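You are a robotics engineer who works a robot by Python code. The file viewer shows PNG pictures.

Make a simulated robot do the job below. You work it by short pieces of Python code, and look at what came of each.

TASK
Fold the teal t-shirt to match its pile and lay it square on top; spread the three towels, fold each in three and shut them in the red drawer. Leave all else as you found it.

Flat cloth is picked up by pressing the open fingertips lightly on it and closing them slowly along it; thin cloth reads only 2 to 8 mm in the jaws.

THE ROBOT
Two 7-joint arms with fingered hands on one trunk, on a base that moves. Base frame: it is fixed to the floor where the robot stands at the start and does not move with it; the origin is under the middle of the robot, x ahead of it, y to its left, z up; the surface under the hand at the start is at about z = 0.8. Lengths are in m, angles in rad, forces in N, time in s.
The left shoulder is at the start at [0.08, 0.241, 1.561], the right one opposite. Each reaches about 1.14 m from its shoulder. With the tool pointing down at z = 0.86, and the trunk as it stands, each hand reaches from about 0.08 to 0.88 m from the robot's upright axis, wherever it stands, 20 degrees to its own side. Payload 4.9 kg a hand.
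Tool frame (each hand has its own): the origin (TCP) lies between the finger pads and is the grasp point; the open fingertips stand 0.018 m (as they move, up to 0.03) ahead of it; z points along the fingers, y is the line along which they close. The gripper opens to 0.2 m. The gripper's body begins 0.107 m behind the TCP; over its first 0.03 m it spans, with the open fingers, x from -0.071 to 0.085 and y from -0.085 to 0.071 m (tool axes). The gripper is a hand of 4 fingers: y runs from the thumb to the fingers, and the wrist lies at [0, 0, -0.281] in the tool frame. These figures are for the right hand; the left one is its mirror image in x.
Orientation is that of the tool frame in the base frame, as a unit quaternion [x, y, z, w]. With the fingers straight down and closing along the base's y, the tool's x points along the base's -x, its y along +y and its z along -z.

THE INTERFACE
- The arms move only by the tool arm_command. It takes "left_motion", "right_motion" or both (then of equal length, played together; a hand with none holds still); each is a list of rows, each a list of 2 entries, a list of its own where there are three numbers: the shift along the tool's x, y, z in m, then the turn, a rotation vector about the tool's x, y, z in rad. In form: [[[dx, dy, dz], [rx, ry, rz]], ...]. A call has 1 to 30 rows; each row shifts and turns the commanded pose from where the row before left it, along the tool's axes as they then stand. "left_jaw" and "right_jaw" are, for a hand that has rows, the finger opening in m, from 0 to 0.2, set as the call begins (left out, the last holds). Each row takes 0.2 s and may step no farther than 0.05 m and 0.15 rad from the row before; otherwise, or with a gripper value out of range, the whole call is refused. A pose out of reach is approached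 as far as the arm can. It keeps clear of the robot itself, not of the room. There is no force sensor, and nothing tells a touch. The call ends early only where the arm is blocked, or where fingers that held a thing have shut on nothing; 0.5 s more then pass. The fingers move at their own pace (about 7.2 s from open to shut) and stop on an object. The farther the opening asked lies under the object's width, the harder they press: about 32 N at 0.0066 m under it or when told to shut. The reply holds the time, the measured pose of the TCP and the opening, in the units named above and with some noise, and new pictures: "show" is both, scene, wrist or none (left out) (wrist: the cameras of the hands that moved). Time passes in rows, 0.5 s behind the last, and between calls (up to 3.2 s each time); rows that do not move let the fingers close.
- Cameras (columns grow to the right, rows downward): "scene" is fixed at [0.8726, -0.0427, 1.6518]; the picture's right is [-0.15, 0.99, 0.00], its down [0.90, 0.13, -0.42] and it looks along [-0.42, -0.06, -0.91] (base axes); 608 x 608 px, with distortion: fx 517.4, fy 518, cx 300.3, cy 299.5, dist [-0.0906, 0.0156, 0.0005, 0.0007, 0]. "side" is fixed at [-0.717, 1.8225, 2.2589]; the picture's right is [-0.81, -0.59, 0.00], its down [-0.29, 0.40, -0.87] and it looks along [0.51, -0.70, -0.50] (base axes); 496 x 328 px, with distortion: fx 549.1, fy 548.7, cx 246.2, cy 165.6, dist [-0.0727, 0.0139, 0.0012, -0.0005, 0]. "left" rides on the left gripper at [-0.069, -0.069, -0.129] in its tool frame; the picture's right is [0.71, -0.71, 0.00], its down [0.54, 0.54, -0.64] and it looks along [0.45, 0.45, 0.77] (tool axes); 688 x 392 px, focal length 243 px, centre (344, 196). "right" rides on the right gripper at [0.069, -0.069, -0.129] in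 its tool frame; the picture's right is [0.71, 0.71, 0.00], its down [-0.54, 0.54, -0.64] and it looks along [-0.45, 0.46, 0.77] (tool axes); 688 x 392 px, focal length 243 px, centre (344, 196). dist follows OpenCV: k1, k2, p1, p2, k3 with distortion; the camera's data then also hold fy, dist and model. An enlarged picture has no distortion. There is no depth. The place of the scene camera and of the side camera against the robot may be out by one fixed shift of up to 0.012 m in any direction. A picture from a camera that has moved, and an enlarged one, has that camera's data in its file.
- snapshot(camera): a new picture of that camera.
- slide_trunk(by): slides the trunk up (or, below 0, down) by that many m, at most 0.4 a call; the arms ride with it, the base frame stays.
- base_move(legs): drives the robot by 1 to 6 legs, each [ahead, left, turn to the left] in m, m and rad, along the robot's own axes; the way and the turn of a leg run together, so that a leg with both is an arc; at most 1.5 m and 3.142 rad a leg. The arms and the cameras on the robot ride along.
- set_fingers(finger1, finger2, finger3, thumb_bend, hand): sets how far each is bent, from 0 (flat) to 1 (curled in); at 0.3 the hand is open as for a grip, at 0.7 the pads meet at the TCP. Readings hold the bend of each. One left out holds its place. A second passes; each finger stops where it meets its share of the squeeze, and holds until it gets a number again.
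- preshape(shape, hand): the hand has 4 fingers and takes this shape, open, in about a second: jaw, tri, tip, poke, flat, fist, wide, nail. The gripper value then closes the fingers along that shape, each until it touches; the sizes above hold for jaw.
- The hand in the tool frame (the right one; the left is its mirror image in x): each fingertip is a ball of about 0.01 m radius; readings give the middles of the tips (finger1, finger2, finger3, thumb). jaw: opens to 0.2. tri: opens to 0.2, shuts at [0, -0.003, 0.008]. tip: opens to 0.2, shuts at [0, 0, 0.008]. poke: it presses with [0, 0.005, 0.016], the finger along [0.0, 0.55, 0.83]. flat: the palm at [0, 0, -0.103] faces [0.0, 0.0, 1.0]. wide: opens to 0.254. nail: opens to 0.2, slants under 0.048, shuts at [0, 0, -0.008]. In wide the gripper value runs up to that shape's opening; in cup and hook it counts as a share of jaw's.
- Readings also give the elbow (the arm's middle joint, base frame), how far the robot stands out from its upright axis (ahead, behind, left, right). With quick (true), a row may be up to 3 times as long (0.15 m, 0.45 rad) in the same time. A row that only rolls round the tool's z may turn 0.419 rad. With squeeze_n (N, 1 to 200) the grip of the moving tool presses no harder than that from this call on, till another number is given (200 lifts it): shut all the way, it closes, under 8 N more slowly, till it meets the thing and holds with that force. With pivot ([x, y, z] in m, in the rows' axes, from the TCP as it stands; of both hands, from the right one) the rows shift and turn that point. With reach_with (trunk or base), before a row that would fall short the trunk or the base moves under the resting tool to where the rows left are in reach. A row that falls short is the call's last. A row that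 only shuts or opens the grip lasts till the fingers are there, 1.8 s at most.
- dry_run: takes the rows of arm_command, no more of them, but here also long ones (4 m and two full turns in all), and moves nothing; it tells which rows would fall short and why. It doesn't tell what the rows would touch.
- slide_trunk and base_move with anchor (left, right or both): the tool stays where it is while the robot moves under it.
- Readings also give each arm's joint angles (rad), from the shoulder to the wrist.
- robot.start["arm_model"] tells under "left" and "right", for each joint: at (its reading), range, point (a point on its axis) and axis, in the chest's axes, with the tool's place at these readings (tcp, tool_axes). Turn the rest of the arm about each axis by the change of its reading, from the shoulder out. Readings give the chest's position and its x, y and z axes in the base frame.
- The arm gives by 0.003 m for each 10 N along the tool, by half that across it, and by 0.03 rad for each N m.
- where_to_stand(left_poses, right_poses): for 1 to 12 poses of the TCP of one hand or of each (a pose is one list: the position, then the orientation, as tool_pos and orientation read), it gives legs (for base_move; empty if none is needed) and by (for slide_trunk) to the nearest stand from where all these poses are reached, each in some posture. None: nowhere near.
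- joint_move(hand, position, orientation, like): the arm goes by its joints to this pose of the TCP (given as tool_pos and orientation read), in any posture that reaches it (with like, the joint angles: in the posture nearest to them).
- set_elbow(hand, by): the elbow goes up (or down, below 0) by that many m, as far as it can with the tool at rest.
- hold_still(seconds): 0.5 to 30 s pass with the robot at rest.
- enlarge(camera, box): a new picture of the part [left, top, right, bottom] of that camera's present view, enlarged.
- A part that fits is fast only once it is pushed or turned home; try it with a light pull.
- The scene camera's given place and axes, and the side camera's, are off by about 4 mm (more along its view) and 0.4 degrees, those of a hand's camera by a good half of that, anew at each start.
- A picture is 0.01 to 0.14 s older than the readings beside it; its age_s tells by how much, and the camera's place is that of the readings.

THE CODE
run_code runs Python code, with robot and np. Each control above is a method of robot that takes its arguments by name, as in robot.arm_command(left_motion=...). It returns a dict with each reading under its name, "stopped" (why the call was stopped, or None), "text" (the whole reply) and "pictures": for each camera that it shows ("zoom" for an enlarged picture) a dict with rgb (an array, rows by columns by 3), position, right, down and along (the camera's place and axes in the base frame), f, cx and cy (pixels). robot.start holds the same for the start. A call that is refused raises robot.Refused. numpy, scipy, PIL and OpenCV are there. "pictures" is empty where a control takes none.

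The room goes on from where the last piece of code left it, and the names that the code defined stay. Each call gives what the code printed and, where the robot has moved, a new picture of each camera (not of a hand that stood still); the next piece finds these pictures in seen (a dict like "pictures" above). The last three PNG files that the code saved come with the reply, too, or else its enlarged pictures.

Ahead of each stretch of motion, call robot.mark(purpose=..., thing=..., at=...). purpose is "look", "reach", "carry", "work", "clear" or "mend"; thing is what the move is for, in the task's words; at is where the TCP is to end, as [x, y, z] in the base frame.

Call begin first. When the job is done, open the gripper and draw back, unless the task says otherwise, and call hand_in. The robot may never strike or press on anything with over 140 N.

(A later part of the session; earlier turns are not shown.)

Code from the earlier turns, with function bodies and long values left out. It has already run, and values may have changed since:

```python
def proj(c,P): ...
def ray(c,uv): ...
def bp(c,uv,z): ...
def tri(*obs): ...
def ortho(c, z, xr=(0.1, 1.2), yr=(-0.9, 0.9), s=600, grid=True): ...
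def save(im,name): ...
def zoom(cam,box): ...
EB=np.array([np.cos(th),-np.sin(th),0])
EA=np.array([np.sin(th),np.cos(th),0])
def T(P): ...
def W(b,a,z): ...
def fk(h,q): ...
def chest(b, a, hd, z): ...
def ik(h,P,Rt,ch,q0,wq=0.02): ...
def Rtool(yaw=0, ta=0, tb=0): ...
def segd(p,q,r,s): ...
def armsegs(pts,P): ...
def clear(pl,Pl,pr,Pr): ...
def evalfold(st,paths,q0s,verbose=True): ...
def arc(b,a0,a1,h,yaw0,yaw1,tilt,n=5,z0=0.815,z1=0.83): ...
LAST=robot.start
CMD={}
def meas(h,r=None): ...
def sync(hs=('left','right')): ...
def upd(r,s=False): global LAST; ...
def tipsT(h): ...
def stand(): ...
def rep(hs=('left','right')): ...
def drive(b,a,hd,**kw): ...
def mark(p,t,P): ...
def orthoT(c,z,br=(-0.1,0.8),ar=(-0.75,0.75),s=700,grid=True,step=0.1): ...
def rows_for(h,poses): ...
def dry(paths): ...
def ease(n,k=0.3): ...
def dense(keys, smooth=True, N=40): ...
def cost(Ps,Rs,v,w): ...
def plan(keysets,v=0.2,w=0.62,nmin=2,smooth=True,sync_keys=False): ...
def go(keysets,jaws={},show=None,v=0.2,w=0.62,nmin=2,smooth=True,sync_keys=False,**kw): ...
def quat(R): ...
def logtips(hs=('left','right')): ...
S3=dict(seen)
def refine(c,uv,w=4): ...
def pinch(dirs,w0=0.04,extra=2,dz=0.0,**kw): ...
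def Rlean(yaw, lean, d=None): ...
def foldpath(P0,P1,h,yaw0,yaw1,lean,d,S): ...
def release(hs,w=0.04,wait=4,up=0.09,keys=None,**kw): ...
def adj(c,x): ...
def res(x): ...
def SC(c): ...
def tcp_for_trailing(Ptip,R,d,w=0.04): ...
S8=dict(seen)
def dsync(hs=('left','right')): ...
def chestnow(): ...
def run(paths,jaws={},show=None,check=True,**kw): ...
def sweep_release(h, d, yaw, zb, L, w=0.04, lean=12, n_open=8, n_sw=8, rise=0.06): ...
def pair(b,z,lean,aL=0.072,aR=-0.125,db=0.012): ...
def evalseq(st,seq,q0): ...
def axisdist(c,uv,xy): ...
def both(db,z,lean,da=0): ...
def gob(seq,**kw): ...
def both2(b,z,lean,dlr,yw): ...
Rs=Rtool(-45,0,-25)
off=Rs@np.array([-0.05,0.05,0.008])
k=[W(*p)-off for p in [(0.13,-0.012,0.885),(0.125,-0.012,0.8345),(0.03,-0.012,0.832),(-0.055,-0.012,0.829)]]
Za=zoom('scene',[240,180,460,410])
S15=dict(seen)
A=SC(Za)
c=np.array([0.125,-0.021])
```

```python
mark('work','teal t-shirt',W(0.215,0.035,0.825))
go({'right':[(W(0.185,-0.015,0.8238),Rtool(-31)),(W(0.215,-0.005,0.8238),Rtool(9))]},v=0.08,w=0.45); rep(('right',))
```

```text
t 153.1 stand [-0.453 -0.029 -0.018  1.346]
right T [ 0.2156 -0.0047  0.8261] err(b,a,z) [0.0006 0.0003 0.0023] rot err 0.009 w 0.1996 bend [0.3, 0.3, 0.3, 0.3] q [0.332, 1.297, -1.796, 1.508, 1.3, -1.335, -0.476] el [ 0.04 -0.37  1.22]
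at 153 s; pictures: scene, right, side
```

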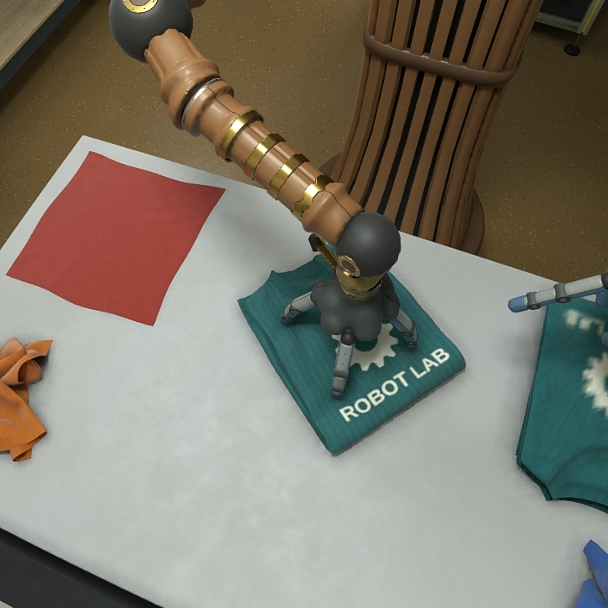

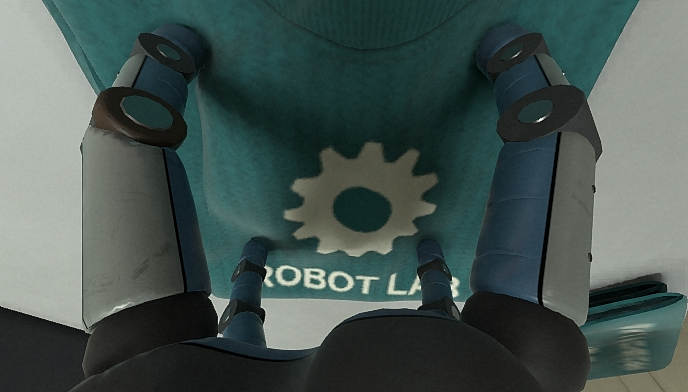

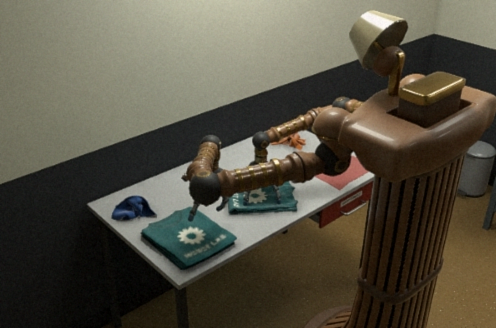

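```python
mark('work','teal t-shirt',W(0.094,0.05,0.825))
go({'right':[(W(0.21,0.015,0.8238),Rtool(70)),(W(0.18,0.035,0.8238),Rtool(128)),(W(0.094,0.05,0.8238),Rtool(135))],
    'left':[(W(0.08,0.44,0.97),Rtool(130))]},v=0.09,w=0.5); rep()
c=robot.snapshot(camera='scene')['pictures']['scene']
save(orthoT(SC(c),0.812,(-0.15,0.5),(-0.25,0.5),1300,step=0.05),'o1.png')
```

```text
t 161.3 stand [-0.453 -0.029 -0.018  1.345]
left T [0.0794 0.44   0.9701] err(b,a,z) [-0.0006 -0.      0.0001] rot err 0.007 w 0.0406 bend [0.0, 0.62, 0.0, 0.62] q [1.443, 1.504, -1.742, 2.066, 1.431, -1.449, -1.812] el [-0.28  0.65  1.31]
right T [0.0958 0.0498 0.8256] err(b,a,z) [ 0.0018 -0.0002  0.0018] rot err 0.005 w 0.1998 bend [0.3, 0.3, 0.3, 0.3] q [0.244, 1.41, -1.962, 1.765, 1.319, -1.223, -2.323] el [ 0.06 -0.34  1.26]
at 161 s; pictures: scene, right, left, side, o1.png
```

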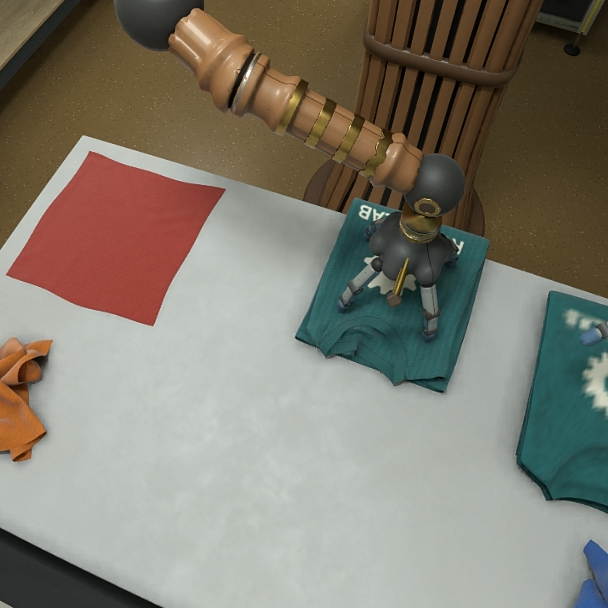

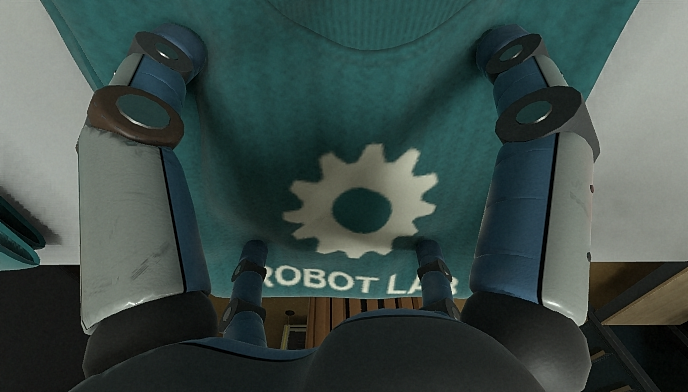

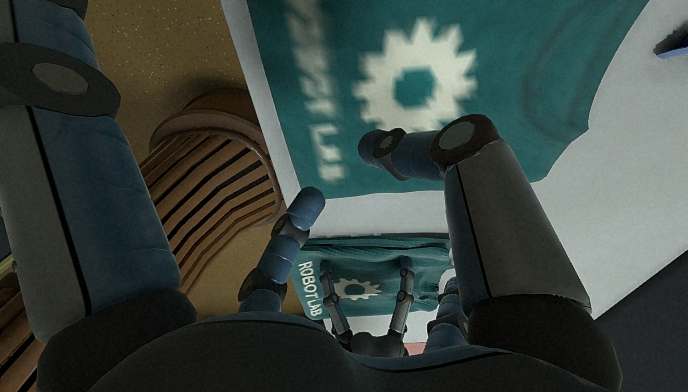

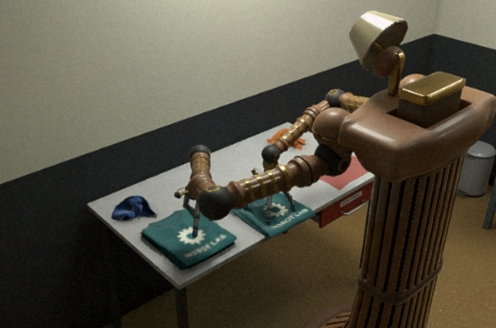

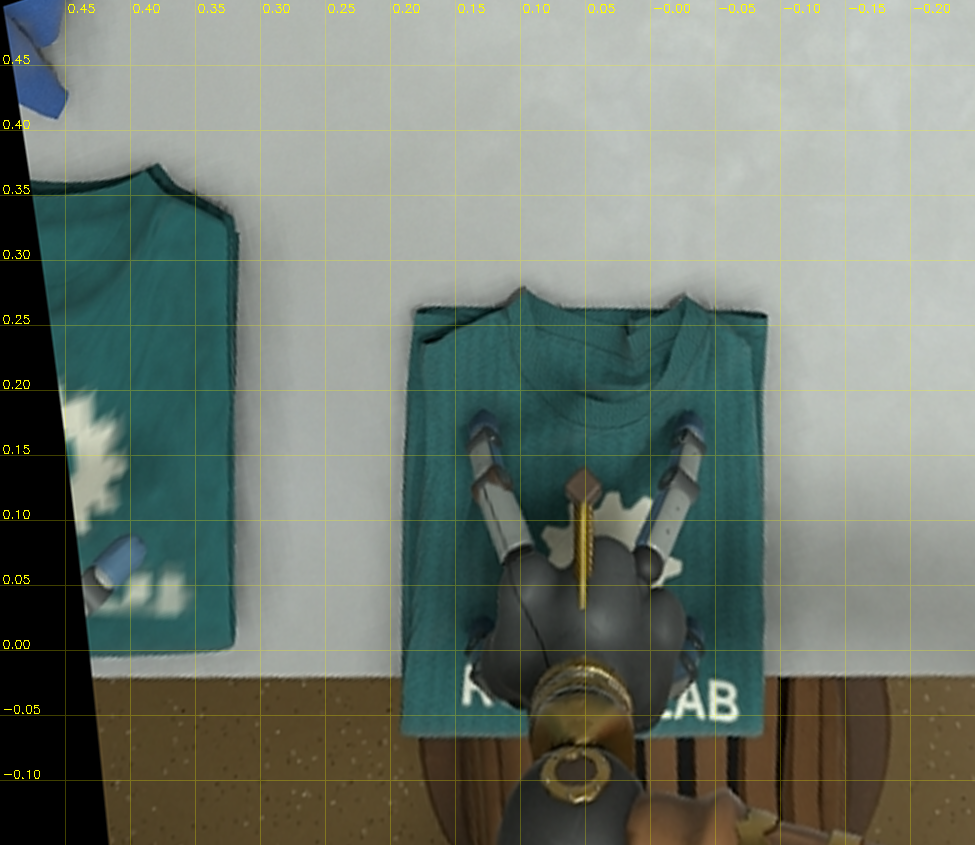

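```python
S16=dict(seen)
def cl(b,z,lam,ac,half=0.102): return {'left':(W(b,ac+half,z),Rtool(135,0,lam)),'right':(W(b,ac-half,z),Rtool(45,0,lam))}
q0={'left':np.array([0.9,1.2,-1.8,2.0,0.8,-1.3,-1.2]),'right':np.array([0.9,1.2,-1.8,2.0,0.8,-1.3,-1.0])}
for br,cz in [(-0.62,1.445),(-0.68,1.445)]:
    print(br,cz)
    q=evalseq((br,0.052,0,cz),[cl(-0.12,0.90,45,0.052),cl(-0.10,0.812,68,0.052),cl(-0.05,0.812,68,0.052),cl(0.1,0.99,45,0.052),cl(0.26,1.18,25,0.052)],q0)
    evalseq((br+0.12,0.453,0,cz),[cl(0.38,1.18,25,0.453),cl(0.22,1.04,40,0.453),cl(0.04,0.87,60,0.453),cl(-0.04,0.87,60,0.453)],q)
```

```text
-0.62 1.445
0 clr 0.204 l e0.000 q[ 0.97  0.96 -2.39  2.28 -0.18 -1.56 -0.69] el[-0.32  0.56  1.16] r e0.000 q[ 0.9   1.01 -2.39  2.28 -0.15 -1.57 -0.61] el[-0.29 -0.46  1.18]
1 clr 0.169 l e0.015 q[ 0.89  0.8  -2.56  1.87 -0.71 -1.52 -0.42] el[-0.34  0.51  1.11] r e0.014 q[ 0.88  0.8  -2.56  1.87 -0.71 -1.53 -0.41] el[-0.33 -0.4   1.11]
2 clr 0.204 l e0.000 q[ 0.88  0.84 -2.52  1.82 -0.71 -1.43 -0.38] el[-0.32  0.52  1.12] r e0.000 q[ 0.87  0.84 -2.52  1.82 -0.71 -1.43 -0.37] el[-0.32 -0.41  1.12]
3 clr 0.204 l e0.000 q[ 0.74  1.21 -1.95  2.02  0.28 -1.32 -0.8 ] el[-0.21  0.54  1.28] r e0.000 q[ 0.74  1.21 -1.95  2.01  0.28 -1.32 -0.8 ] el[-0.21 -0.44  1.28]
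4 clr 0.204 l e0.000 q[ 0.49  1.44 -1.45  1.46  1.07 -1.43 -1.4 ] el[-0.13  0.47  1.39] r e0.000 q[ 0.49  1.44 -1.45  1.46  1.07 -1.43 -1.4 ] el[-0.13 -0.36  1.39]
0 clr 0.204 l e0.000 q[ 0.49  1.44 -1.45  1.46  1.07 -1.43 -1.4 ] el[-0.01  0.87  1.39] r e0.000 q[ 0.49  1.44 -1.45  1.46  1.07 -1.43 -1.4 ] el[-0.01  0.04  1.39]
1 clr 0.204 l e0.000 q[ 0.76  1.17 -1.77  2.05  0.45 -1.43 -0.99] el[-0.1   0.95  1.26] r e0.000 q[ 0.76  1.17 -1.77  2.05  0.45 -1.43 -0.99] el[-0.1  -0.04  1.27]
2 clr 0.204 l e0.000 q[ 0.83  0.98 -2.5   2.09 -0.47 -1.55 -0.44] el[-0.16  0.94  1.17] r e0.000 q[ 0.83  0.97 -2.5   2.08 -0.47 -1.55 -0.44] el[-0.16 -0.03  1.17]
3 clr 0.154 l e0.019 q[ 0.76  0.93 -2.56  2.17 -0.45 -1.76 -0.42] el[-0.16  0.91  1.15] r e0.019 q[ 0.75  0.93 -2.56  2.16 -0.45 -1.76 -0.41] el[-0.16 -0.    1.15]
-0.68 1.445
0 clr 0.204 l e0.000 q[ 0.96  0.96 -2.26  2.19 -0.1  -1.46 -0.77] el[-0.37  0.56  1.17] r e0.000 q[ 0.89  1.01 -2.27  2.19 -0.07 -1.47 -0.68] el[-0.35 -0.45  1.19]
1 clr 0.204 l e0.000 q[ 0.86  0.85 -2.5   1.81 -0.69 -1.42 -0.37] el[-0.38  0.51  1.12] r e0.000 q[ 0.79  0.88 -2.51  1.81 -0.65 -1.47 -0.32] el[-0.35 -0.4   1.14]
2 clr 0.204 l e0.000 q[ 0.82  0.86 -2.41  1.74 -0.64 -1.34 -0.38] el[-0.36  0.51  1.13] r e0.000 q[ 0.75  0.9  -2.43  1.74 -0.6  -1.38 -0.32] el[-0.34 -0.4   1.15]
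3 clr 0.204 l e0.000 q[ 0.67  1.26 -1.92  1.86  0.36 -1.21 -0.82] el[-0.25  0.53  1.3 ] r e0.000 q[ 0.65  1.31 -1.96  1.86  0.38 -1.19 -0.76] el[-0.24 -0.42  1.32]
4 clr 0.204 l e0.000 q[ 0.39  1.47 -1.45  1.21  1.12 -1.35 -1.53] el[-0.17  0.42  1.41] r e0.000 q[ 0.39  1.49 -1.48  1.21  1.15 -1.33 -1.51] el[-0.17 -0.32  1.42]
0 clr 0.204 l e0.000 q[ 0.39  1.47 -1.45  1.21  1.12 -1.35 -1.53] el[-0.05  0.82  1.41] r e0.000 q[ 0.39  1.49 -1.48  1.21  1.15 -1.33 -1.51] el[-0.05  0.08  1.42]
1 clr 0.204 l e0.000 q[ 0.7   1.18 -1.71  1.89  0.49 -1.35 -1.07] el[-0.14  0.93  1.27] r e0.000 q[ 0.7   1.2  -1.73  1.89  0.51 -1.33 -1.04] el[-0.14 -0.02  1.28]
2 clr 0.204 l e0.000 q[ 0.86  0.96 -2.38  2.   -0.43 -1.42 -0.53] el[-0.23  0.94  1.16] r e0.000 q[ 0.84  0.97 -2.38  2.   -0.42 -1.43 -0.5 ] el[-0.22 -0.03  1.17]
3 clr 0.204 l e0.000 q[ 0.9   0.93 -2.53  2.11 -0.53 -1.55 -0.49] el[-0.25  0.94  1.15] r e0.000 q[ 0.88  0.94 -2.53  2.11 -0.52 -1.56 -0.47] el[-0.24 -0.04  1.16]
at 161 s; pictures: none, as the robot has not moved
```

```python
mark('clear','teal t-shirt',W(-0.15,0.13,0.905))
upd(robot.slide_trunk(by=0.08)); upd(robot.preshape(shape='jaw',hand='left'))
mark('reach','teal t-shirt',W(-0.047,0.154,0.81))
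drive(-0.70,0.052,0); dsync(); rep()
k1=cl(-0.16,0.89,45,0.052,0.135); k2=cl(-0.105,0.812,68,0.052,0.104)
gob([k1,k2],jaws={'left':0.06,'right':0.06},nmin=27); rep(); print(tipsT('left'),tipsT('right'))
```

```text
t 166.2 stand [-0.702  0.054 -0.133  1.423]
left T [-0.1696  0.5226  1.0506] err(b,a,z) [-0.0007  0.0006  0.0002] rot err 0.000 w 0.1994 bend [0.3, 0.3, 0.3, 0.3] q [1.445, 1.518, -1.747, 2.077, 1.431, -1.44, -1.796] el [-0.53  0.73  1.39]
right T [-0.1538  0.1323  0.9039] err(b,a,z) [-0.0006  0.0003 -0.    ] rot err 0.000 w 0.1995 bend [0.3, 0.3, 0.3, 0.3] q [0.243, 1.412, -1.965, 1.768, 1.318, -1.222, -2.32] el [-0.19 -0.26  1.34]
t 172.9 stand [-0.702  0.054 -0.133  1.423]
left T [-0.1046  0.1566  0.8114] err(b,a,z) [ 0.0004  0.0006 -0.0006] rot err 0.006 w 0.0587 bend [0.58, 0.58, 0.58, 0.58] q [1.164, 0.7, -2.445, 1.861, -0.806, -1.216, -0.646] el [-0.49  0.53  1.06]
right T [-0.1048 -0.0511  0.8113] err(b,a,z) [ 0.0002  0.0009 -0.0007] rot err 0.008 w 0.0595 bend [0.58, 0.58, 0.58, 0.58] q [0.998, 0.794, -2.445, 1.861, -0.735, -1.332, -0.515] el [-0.44 -0.42  1.09]
[[-0.1079  0.1848  0.7825]
 [-0.1082  0.1282  0.7818]
 [-0.0862  0.1281  0.8345]
 [-0.0868  0.1845  0.8341]] [[-0.108  -0.0785  0.7826]
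 [-0.1075 -0.0232  0.7818]
 [-0.0865 -0.0227  0.8342]
 [-0.0867 -0.0792  0.8354]]
at 173 s; pictures: scene, right, left, side
```

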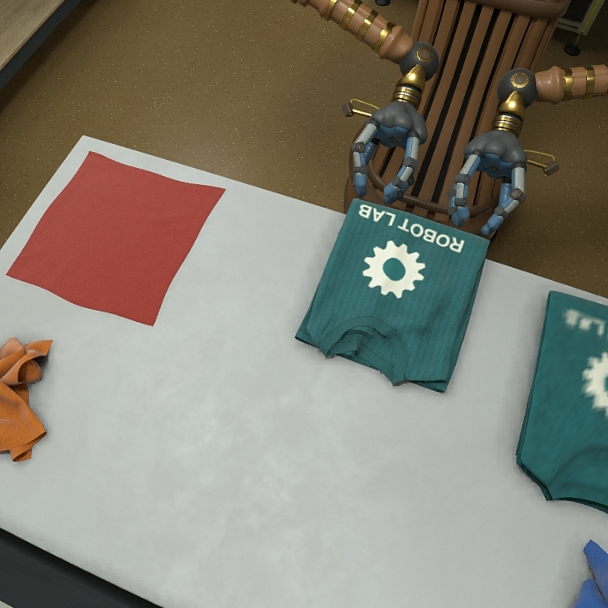

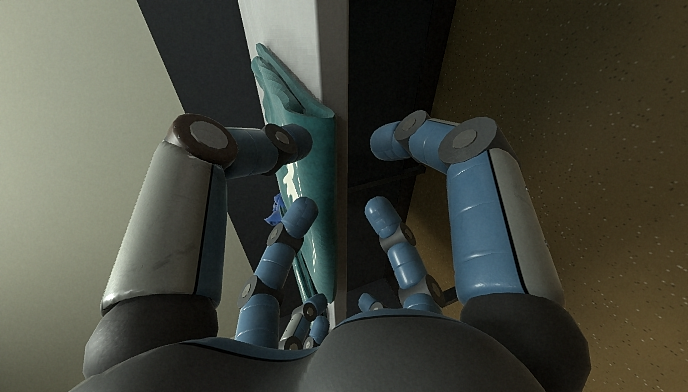

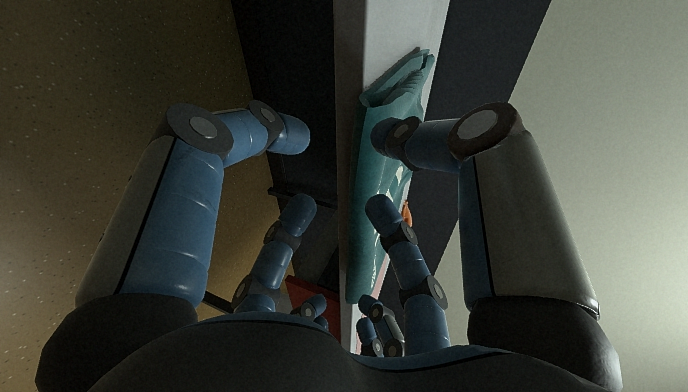

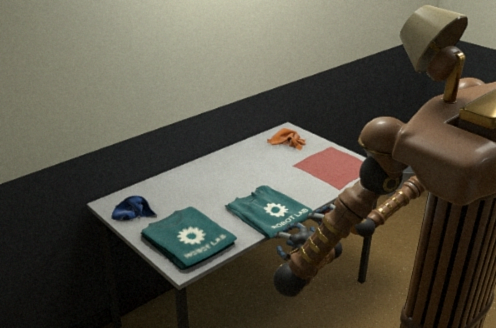

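```python
S17=dict(seen); A=SC(S17['scene'])
def hit_plane(c,uv,axis,val):
    d=ray(c,uv); o=np.asarray(c['position']); To=T(o); Td=np.array([d@EB,d@EA,d[2]]); return To+Td*(val-To[axis])/Td[axis]
for o in [[(A,(354,199)),(S17['right'],(330,114))],[(A,(490,239)),(S17['left'],(362,100))],[(S17['right'],(333,300)),(S17['left'],(362,100))]]:
    p,e=tri(*o); print(T(p),e)
print('fold bottom',[hit_plane(S17['right'],uv,0,-0.062) for uv in [(335,118),(336,200)]],[hit_plane(S17['left'],uv,0,-0.062) for uv in [(360,100),(351,230)]])
print('edge top at z=.8',hit_plane(S17['right'],(317,10),2,0.8),hit_plane(S17['left'],(367,10),2,0.8))
print('edge top at b=-.027',hit_plane(S17['right'],(317,10),0,-0.027),hit_plane(S17['left'],(367,10),0,-0.027),'bottom',hit_plane(S17['right'],(350,10),0,-0.027))
print('table edge',T(bp(S8['right'],(400,100),0.8)),T(bp(S8['right'],(150,100),0.8)),T(bp(S3['left'],(400,5),0.8)),T(bp(A,(520,268),0.8)))
a=zoom('right',[230,30,430,250])
```

```text
[-0.0663 -0.0849  0.8045] [0.001, 0.001]
[-0.0678  0.1957  0.809 ] [0.0033, 0.0033]
[-0.0571  0.1956  0.8074] [0.0017, 0.0017]
fold bottom [array([-0.062 , -0.0786,  0.7994]), array([-0.062 ,  0.0004,  0.8008])] [array([-0.062 ,  0.197 ,  0.8058]), array([-0.062 ,  0.0627,  0.8014])]
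edge top at z=.8 [-0.0359 -0.1404  0.8   ] [-0.0377  0.2453  0.8   ]
edge top at b=-.027 [-0.027  -0.14    0.7973] [-0.027   0.2448  0.7965] bottom [-0.027  -0.1395  0.773 ]
table edge [-0.028  -0.1952  0.8   ] [-0.0276 -0.372   0.8   ] [-0.0123  0.3073  0.8   ] [-0.0323  0.2626  0.8   ]
at 173 s; pictures: 183_zoom.png
```

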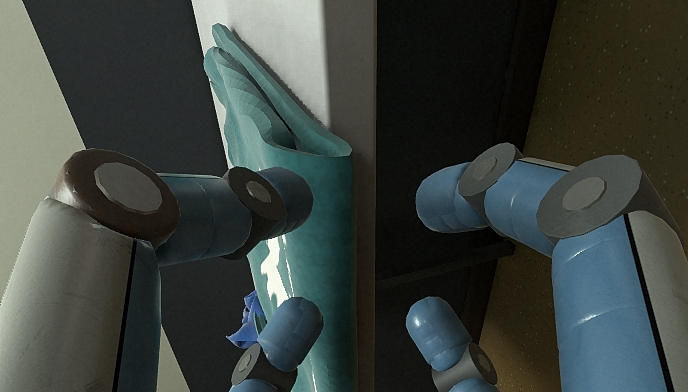

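```python
kk=cl(-0.0515,0.811,68,0.053,0.099)
gob([kk],v=0.1,nmin=4)
run({h:[CMD[h]]*13 for h in CMD},{'left':0.0,'right':0.0}); rep(); print(tipsT('left'),tipsT('right'))
a=zoom('right',[250,80,430,250]); b=zoom('left',[260,80,440,250])
```

```text
t 178.9 stand [-0.702  0.054 -0.133  1.423]
left T [-0.0517  0.1512  0.8121] err(b,a,z) [-0.0002 -0.0008  0.0011] rot err 0.007 w 0.0076 bend [0.69, 0.7, 0.7, 0.68] q [1.082, 0.681, -2.3, 1.775, -0.757, -1.14, -0.675] el [-0.47  0.51  1.06]
right T [-0.0513 -0.0449  0.8125] err(b,a,z) [0.0002 0.0011 0.0015] rot err 0.004 w 0.0059 bend [0.68, 0.69, 0.7, 0.69] q [0.929, 0.789, -2.321, 1.773, -0.686, -1.255, -0.534] el [-0.42 -0.41  1.09]
[[-0.0493  0.1568  0.7982]
 [-0.0495  0.1445  0.8004]
 [-0.0419  0.147   0.8201]
 [-0.0406  0.1604  0.8176]] [[-0.0489 -0.0531  0.7969]
 [-0.0463 -0.0379  0.8011]
 [-0.0422 -0.041   0.8214]
 [-0.0394 -0.0537  0.8165]]
at 179 s; pictures: scene, right, left, side, 188_zoom.png, 189_zoom.png
```

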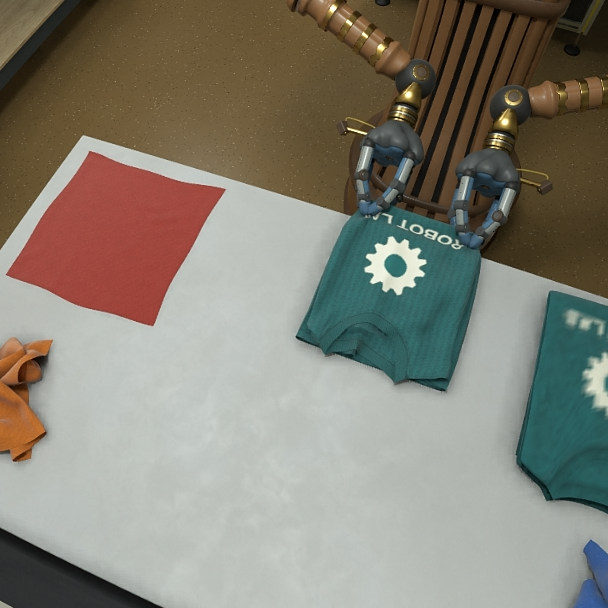

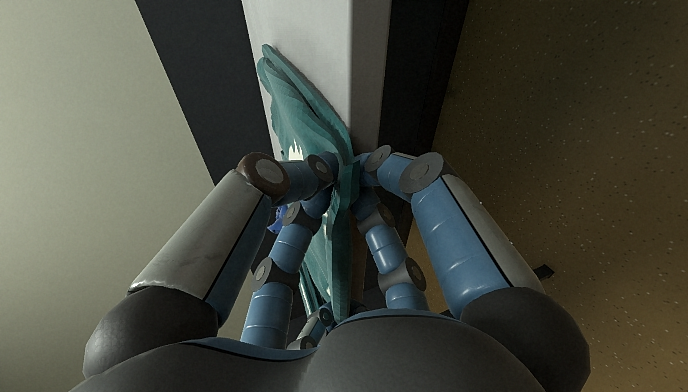

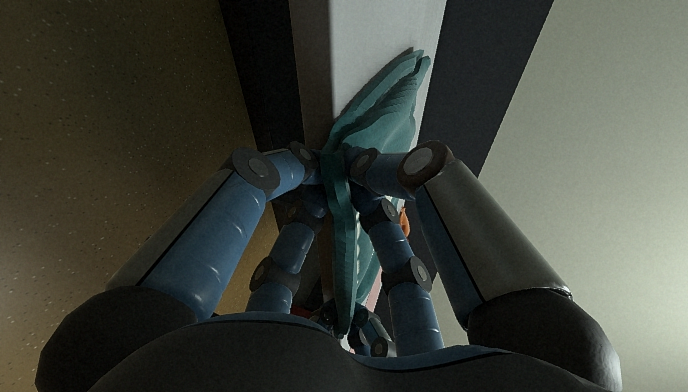

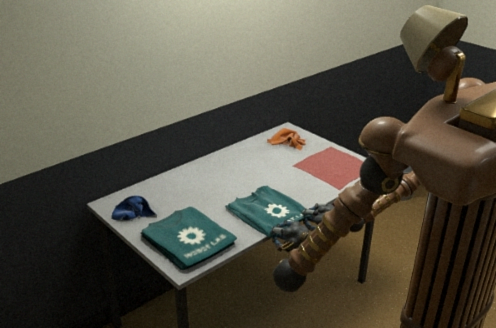

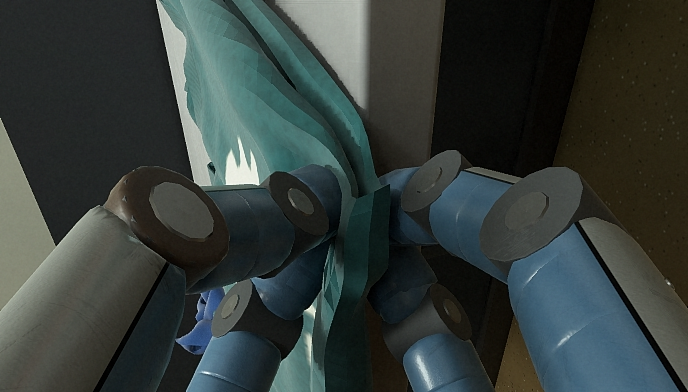

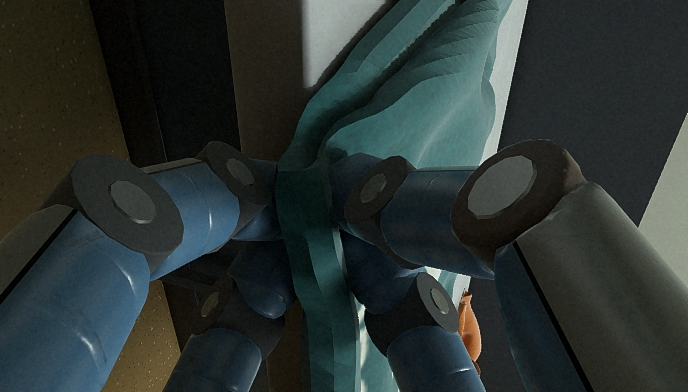

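```python
mark('carry','teal t-shirt',W(0.04,0.554,0.87))
H=0.1
gob([cl(-0.048,0.87,62,0.053,H),cl(0.09,1.0,42,0.053,H),cl(0.235,1.115,22,0.053,H),cl(0.25,1.20,15,0.053,H)],v=0.16,sync_keys=True); rep()
a=zoom('side',[200,110,380,250])
```

```text
t 183.6 stand [-0.702  0.054 -0.133  1.423]
left T [0.2515 0.1514 1.2   ] err(b,a,z) [ 0.0015 -0.0016  0.    ] rot err 0.005 w 0.0077 bend [0.69, 0.69, 0.7, 0.68] q [0.225, 1.44, -1.129, 0.937, 1.035, -1.618, -1.758] el [-0.18  0.36  1.38]
right T [ 0.2521 -0.0475  1.1993] err(b,a,z) [ 0.0021 -0.0005 -0.0007] rot err 0.005 w 0.0057 bend [0.69, 0.69, 0.71, 0.7] q [0.26, 1.511, -1.29, 0.939, 1.196, -1.541, -1.716] el [-0.18 -0.26  1.41]
at 184 s; pictures: scene, right, left, side, 193_zoom.png
```

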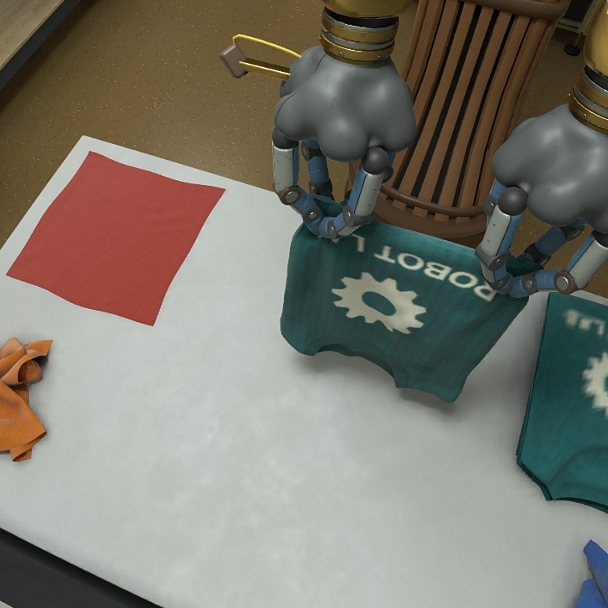

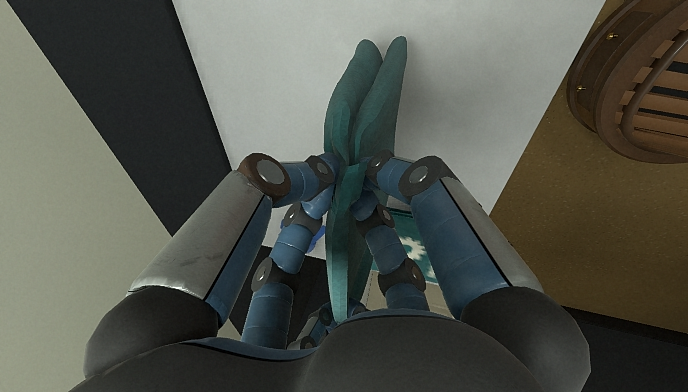

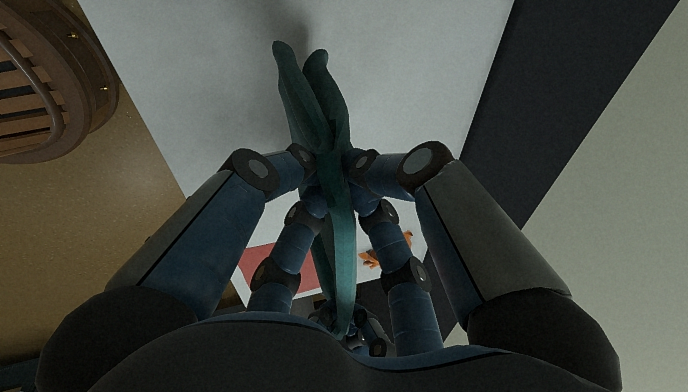

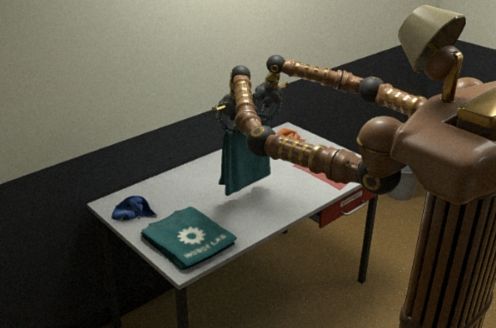

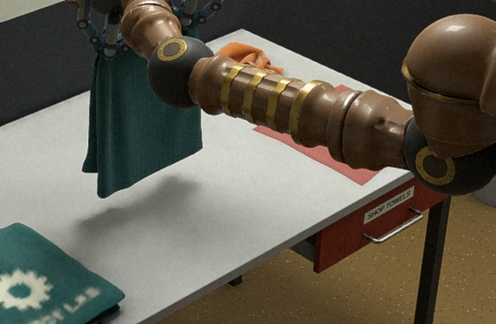

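```python
S18=dict(seen); A=SC(S18['scene'])
for n,o in [('shR',[(A,(283,333)),(S18['right'],(366,40))]),('shL',[(A,(459,398)),(S18['left'],(322,50))])]:
    p,e=tri(*o); print(n,T(p),e)
for z in (0.885,0.9): print(z,T(bp(S18['right'],(402,37),z)),T(bp(S18['left'],(277,41),z)),T(bp(S18['right'],(366,40),z)),T(bp(S18['left'],(322,50),z)),T(bp(A,(398,388),z-0.02)))
drive(-0.585,0.455,0); dsync(); rep()
```

```text
shR [ 0.295  -0.0921  0.9166] [0.0009, 0.0009]
shL [0.2962 0.185  0.9123] [0.0027, 0.0027]
0.885 [ 0.2463 -0.0928  0.885 ] [0.2321 0.1931 0.885 ] [ 0.3005 -0.0871  0.885 ] [0.2998 0.1784 0.885 ] [0.2991 0.1017 0.865 ]
0.9 [ 0.2453 -0.0947  0.9   ] [0.2317 0.195  0.9   ] [ 0.2977 -0.0891  0.9   ] [0.297  0.1808 0.9   ] [0.3041 0.1005 0.88  ]
t 188.2 stand [-0.589  0.451  0.211  1.423]
left T [0.3659 0.5532 1.199 ] err(b,a,z) [ 0.0017  0.0006 -0.    ] rot err 0.000 w 0.0077 bend [0.69, 0.69, 0.7, 0.68] q [0.225, 1.44, -1.129, 0.937, 1.035, -1.618, -1.756] el [-0.07  0.76  1.38]
right T [0.3665 0.3549 1.1982] err(b,a,z) [ 0.0016  0.0013 -0.0006] rot err 0.000 w 0.0057 bend [0.69, 0.69, 0.71, 0.7] q [0.258, 1.511, -1.292, 0.939, 1.196, -1.541, -1.716] el [-0.06  0.14  1.41]
at 188 s; pictures: scene, right, left, side
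```

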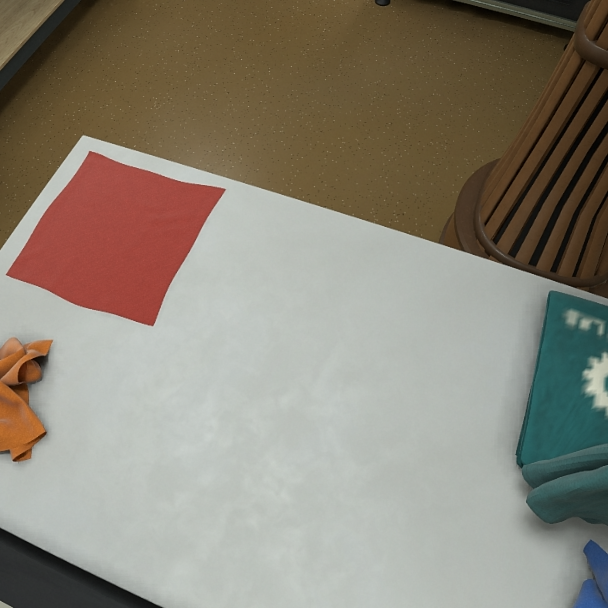

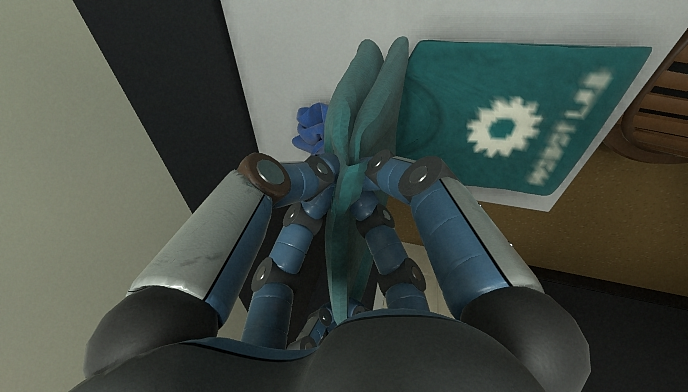

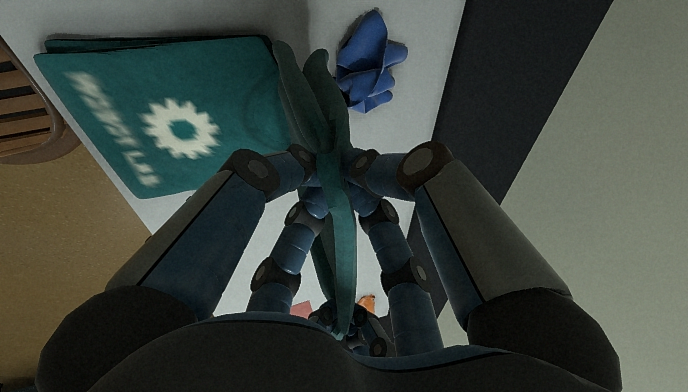

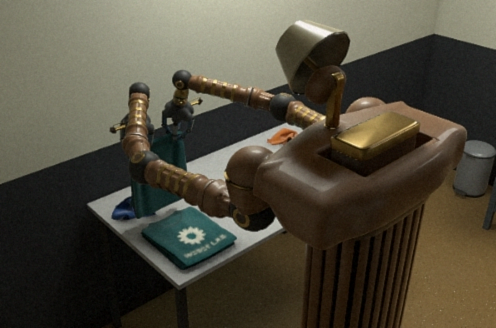

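```python
S19=dict(seen); L,R_=S19['left'],S19['right']
for n,o in [('near L',[(L,(34,55)),(R_,(549,195))]),('near R',[(L,(138,199)),(R_,(651,47))]),('gear',[(L,(182,130)),(R_,(503,127))])]:
    p,e=tri(*o); print(n,T(p),e)
print('far L',T(bp(L,(262,35),0.832)),'far R',T(bp(R_,(418,41),0.832)))
save(np.hstack([orthoT(L,0.835,(-0.08,0.72),(0.22,0.72),1000,step=0.05),orthoT(R_,0.835,(-0.08,0.72),(0.22,0.72),1000,step=0.05)]),'o2.png')
```

```text
near L [0.0149 0.5844 0.8329] [0.003, 0.003]
near R [0.0152 0.3163 0.8303] [0.0048, 0.0048]
gear [0.1522 0.4523 0.8264] [0.0038, 0.0038]
far L [0.3259 0.5973 0.832 ] far R [0.3372 0.3199 0.832 ]
at 188 s; pictures: o2.png
```

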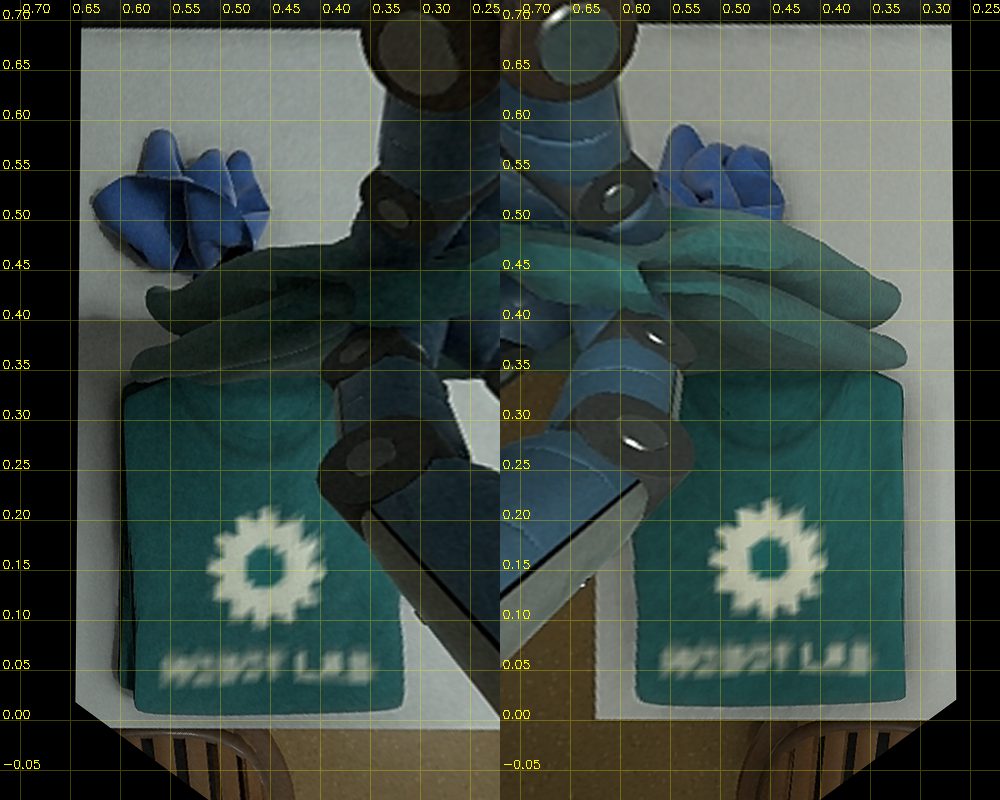

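```python
gob([cl(0.358,1.14,16,0.456,H),cl(0.28,1.098,26,0.456,H),cl(0.19,1.018,38,0.455,H)],v=0.11,sync_keys=True); rep()
a=zoom('side',[110,150,270,290])
L,R_=[robot.snapshot(camera=h)['pictures'][h] for h in('left','right')]
```

```text
t 195.1 stand [-0.589  0.451  0.096  1.422]
left T [0.1899 0.5537 1.0175] err(b,a,z) [-0.0001 -0.0013 -0.0005] rot err 0.006 w 0.0076 bend [0.69, 0.69, 0.7, 0.68] q [0.705, 0.963, -1.513, 1.902, 0.417, -1.484, -1.297] el [-0.2   0.9   1.17]
right T [0.1902 0.3558 1.0169] err(b,a,z) [ 0.0002  0.0008 -0.0011] rot err 0.003 w 0.0057 bend [0.69, 0.69, 0.71, 0.7] q [0.702, 1.148, -1.662, 1.902, 0.515, -1.393, -1.108] el [-0.17 -0.02  1.24]
at 195 s; pictures: scene, right, left, side, 200_zoom.png
```

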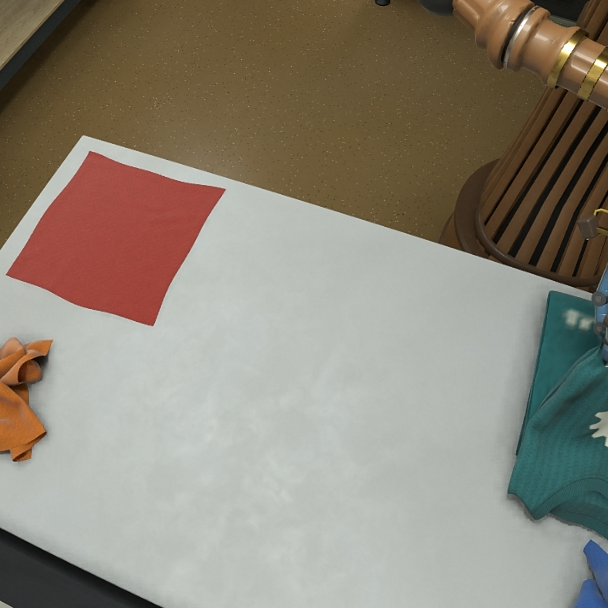

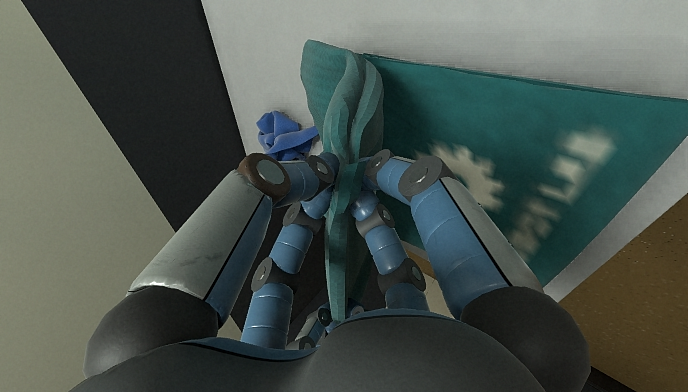

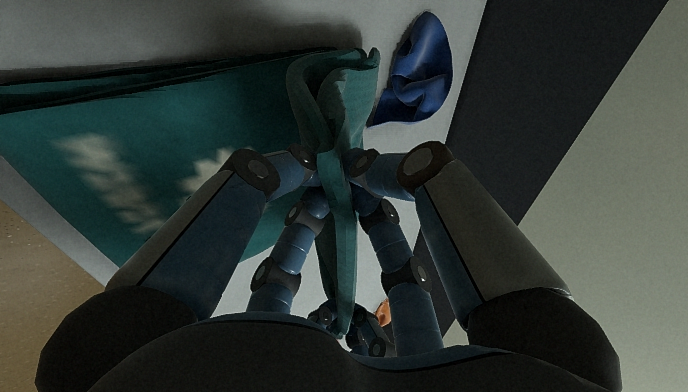

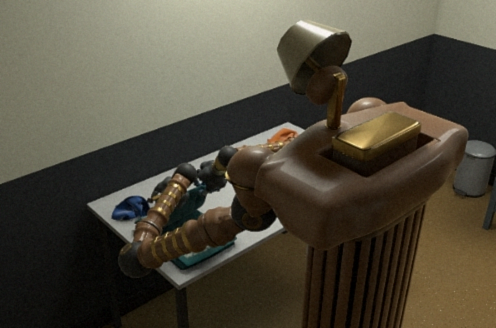

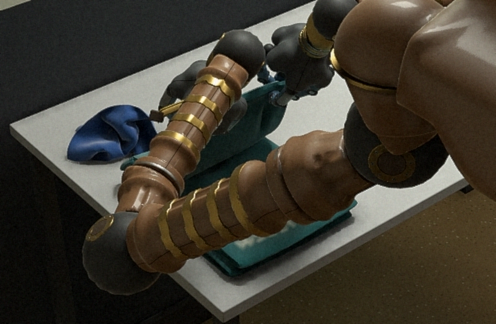

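```python
S20=dict(seen); A=SC(S20['scene'])
p,e=tri((A,(508,492)),(S20['right'],(306,40))); print('right corner',T(p),e)
print('neck',T(bp(A,(536,519),0.835)),'left corners',T(bp(S20['left'],(375,48),0.835)),T(bp(S20['left'],(362,50),0.835)))
a=zoom('scene',[470,370,608,560]); b=zoom('right',[270,20,420,170]); c=zoom('left',[260,20,420,170])
```

```text
right corner [0.3894 0.308  0.8435] [0.0005, 0.0005]
neck [0.4118 0.3597 0.835 ] left corners [0.3856 0.5911 0.835 ] [0.3616 0.591  0.835 ]
at 195 s; pictures: 204_zoom.png, 205_zoom.png, 206_zoom.png
```

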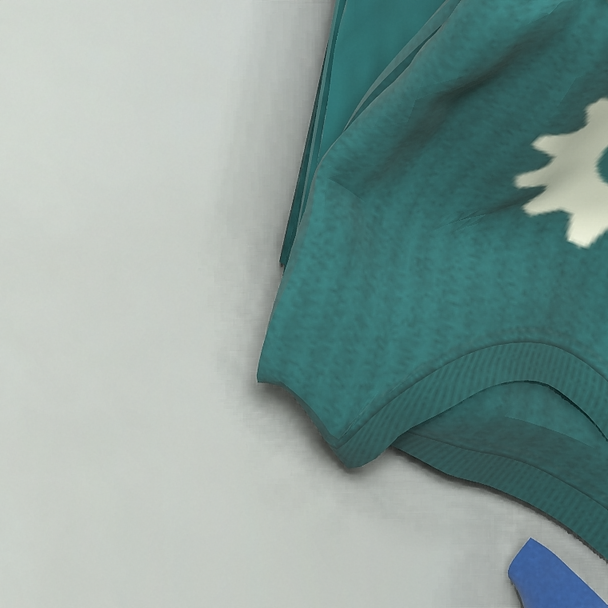

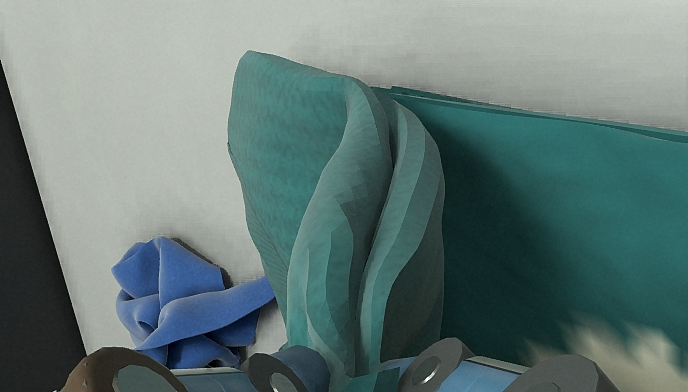

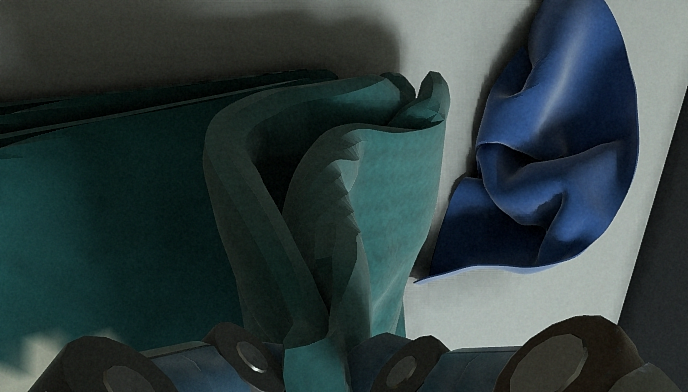

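```python
gob([cl(0.145,1.005,43,0.455,H),cl(0.075,0.93,53,0.453,H),cl(0.034,0.872,60,0.452,H)],v=0.09,sync_keys=True); rep(); print(tipsT('right'))
c=robot.snapshot(camera='scene')['pictures']['scene']
a=zoom('scene',[440,260,608,560]); b=zoom('side',[110,150,270,290])
save(orthoT(SC(c),0.845,(-0.1,0.5),(0.15,0.6),1300,step=0.05),'o1.png'); save(a['rgb'],'z1.png'); save(b['rgb'],'z2.png')
```

```text
t 198.8 stand [-0.589  0.451  0.096  1.423]
left T [0.0337 0.5513 0.8721] err(b,a,z) [-0.0003 -0.0007  0.0001] rot err 0.001 w 0.0076 bend [0.69, 0.69, 0.7, 0.68] q [1.107, 0.752, -2.272, 2.032, -0.497, -1.281, -0.873] el [-0.35  0.94  1.08]
right T [0.0334 0.3535 0.872 ] err(b,a,z) [-0.0006  0.0015  0.    ] rot err 0.002 w 0.0057 bend [0.7, 0.69, 0.7, 0.7] q [0.958, 0.892, -2.295, 2.035, -0.438, -1.363, -0.695] el [-0.29 -0.04  1.12]
[[0.0334 0.3502 0.8569]
 [0.0359 0.3629 0.8599]
 [0.0433 0.3577 0.8807]
 [0.0447 0.3449 0.8752]]
at 199 s; pictures: scene, right, left, side, o1.png, z1.png, z2.png
```

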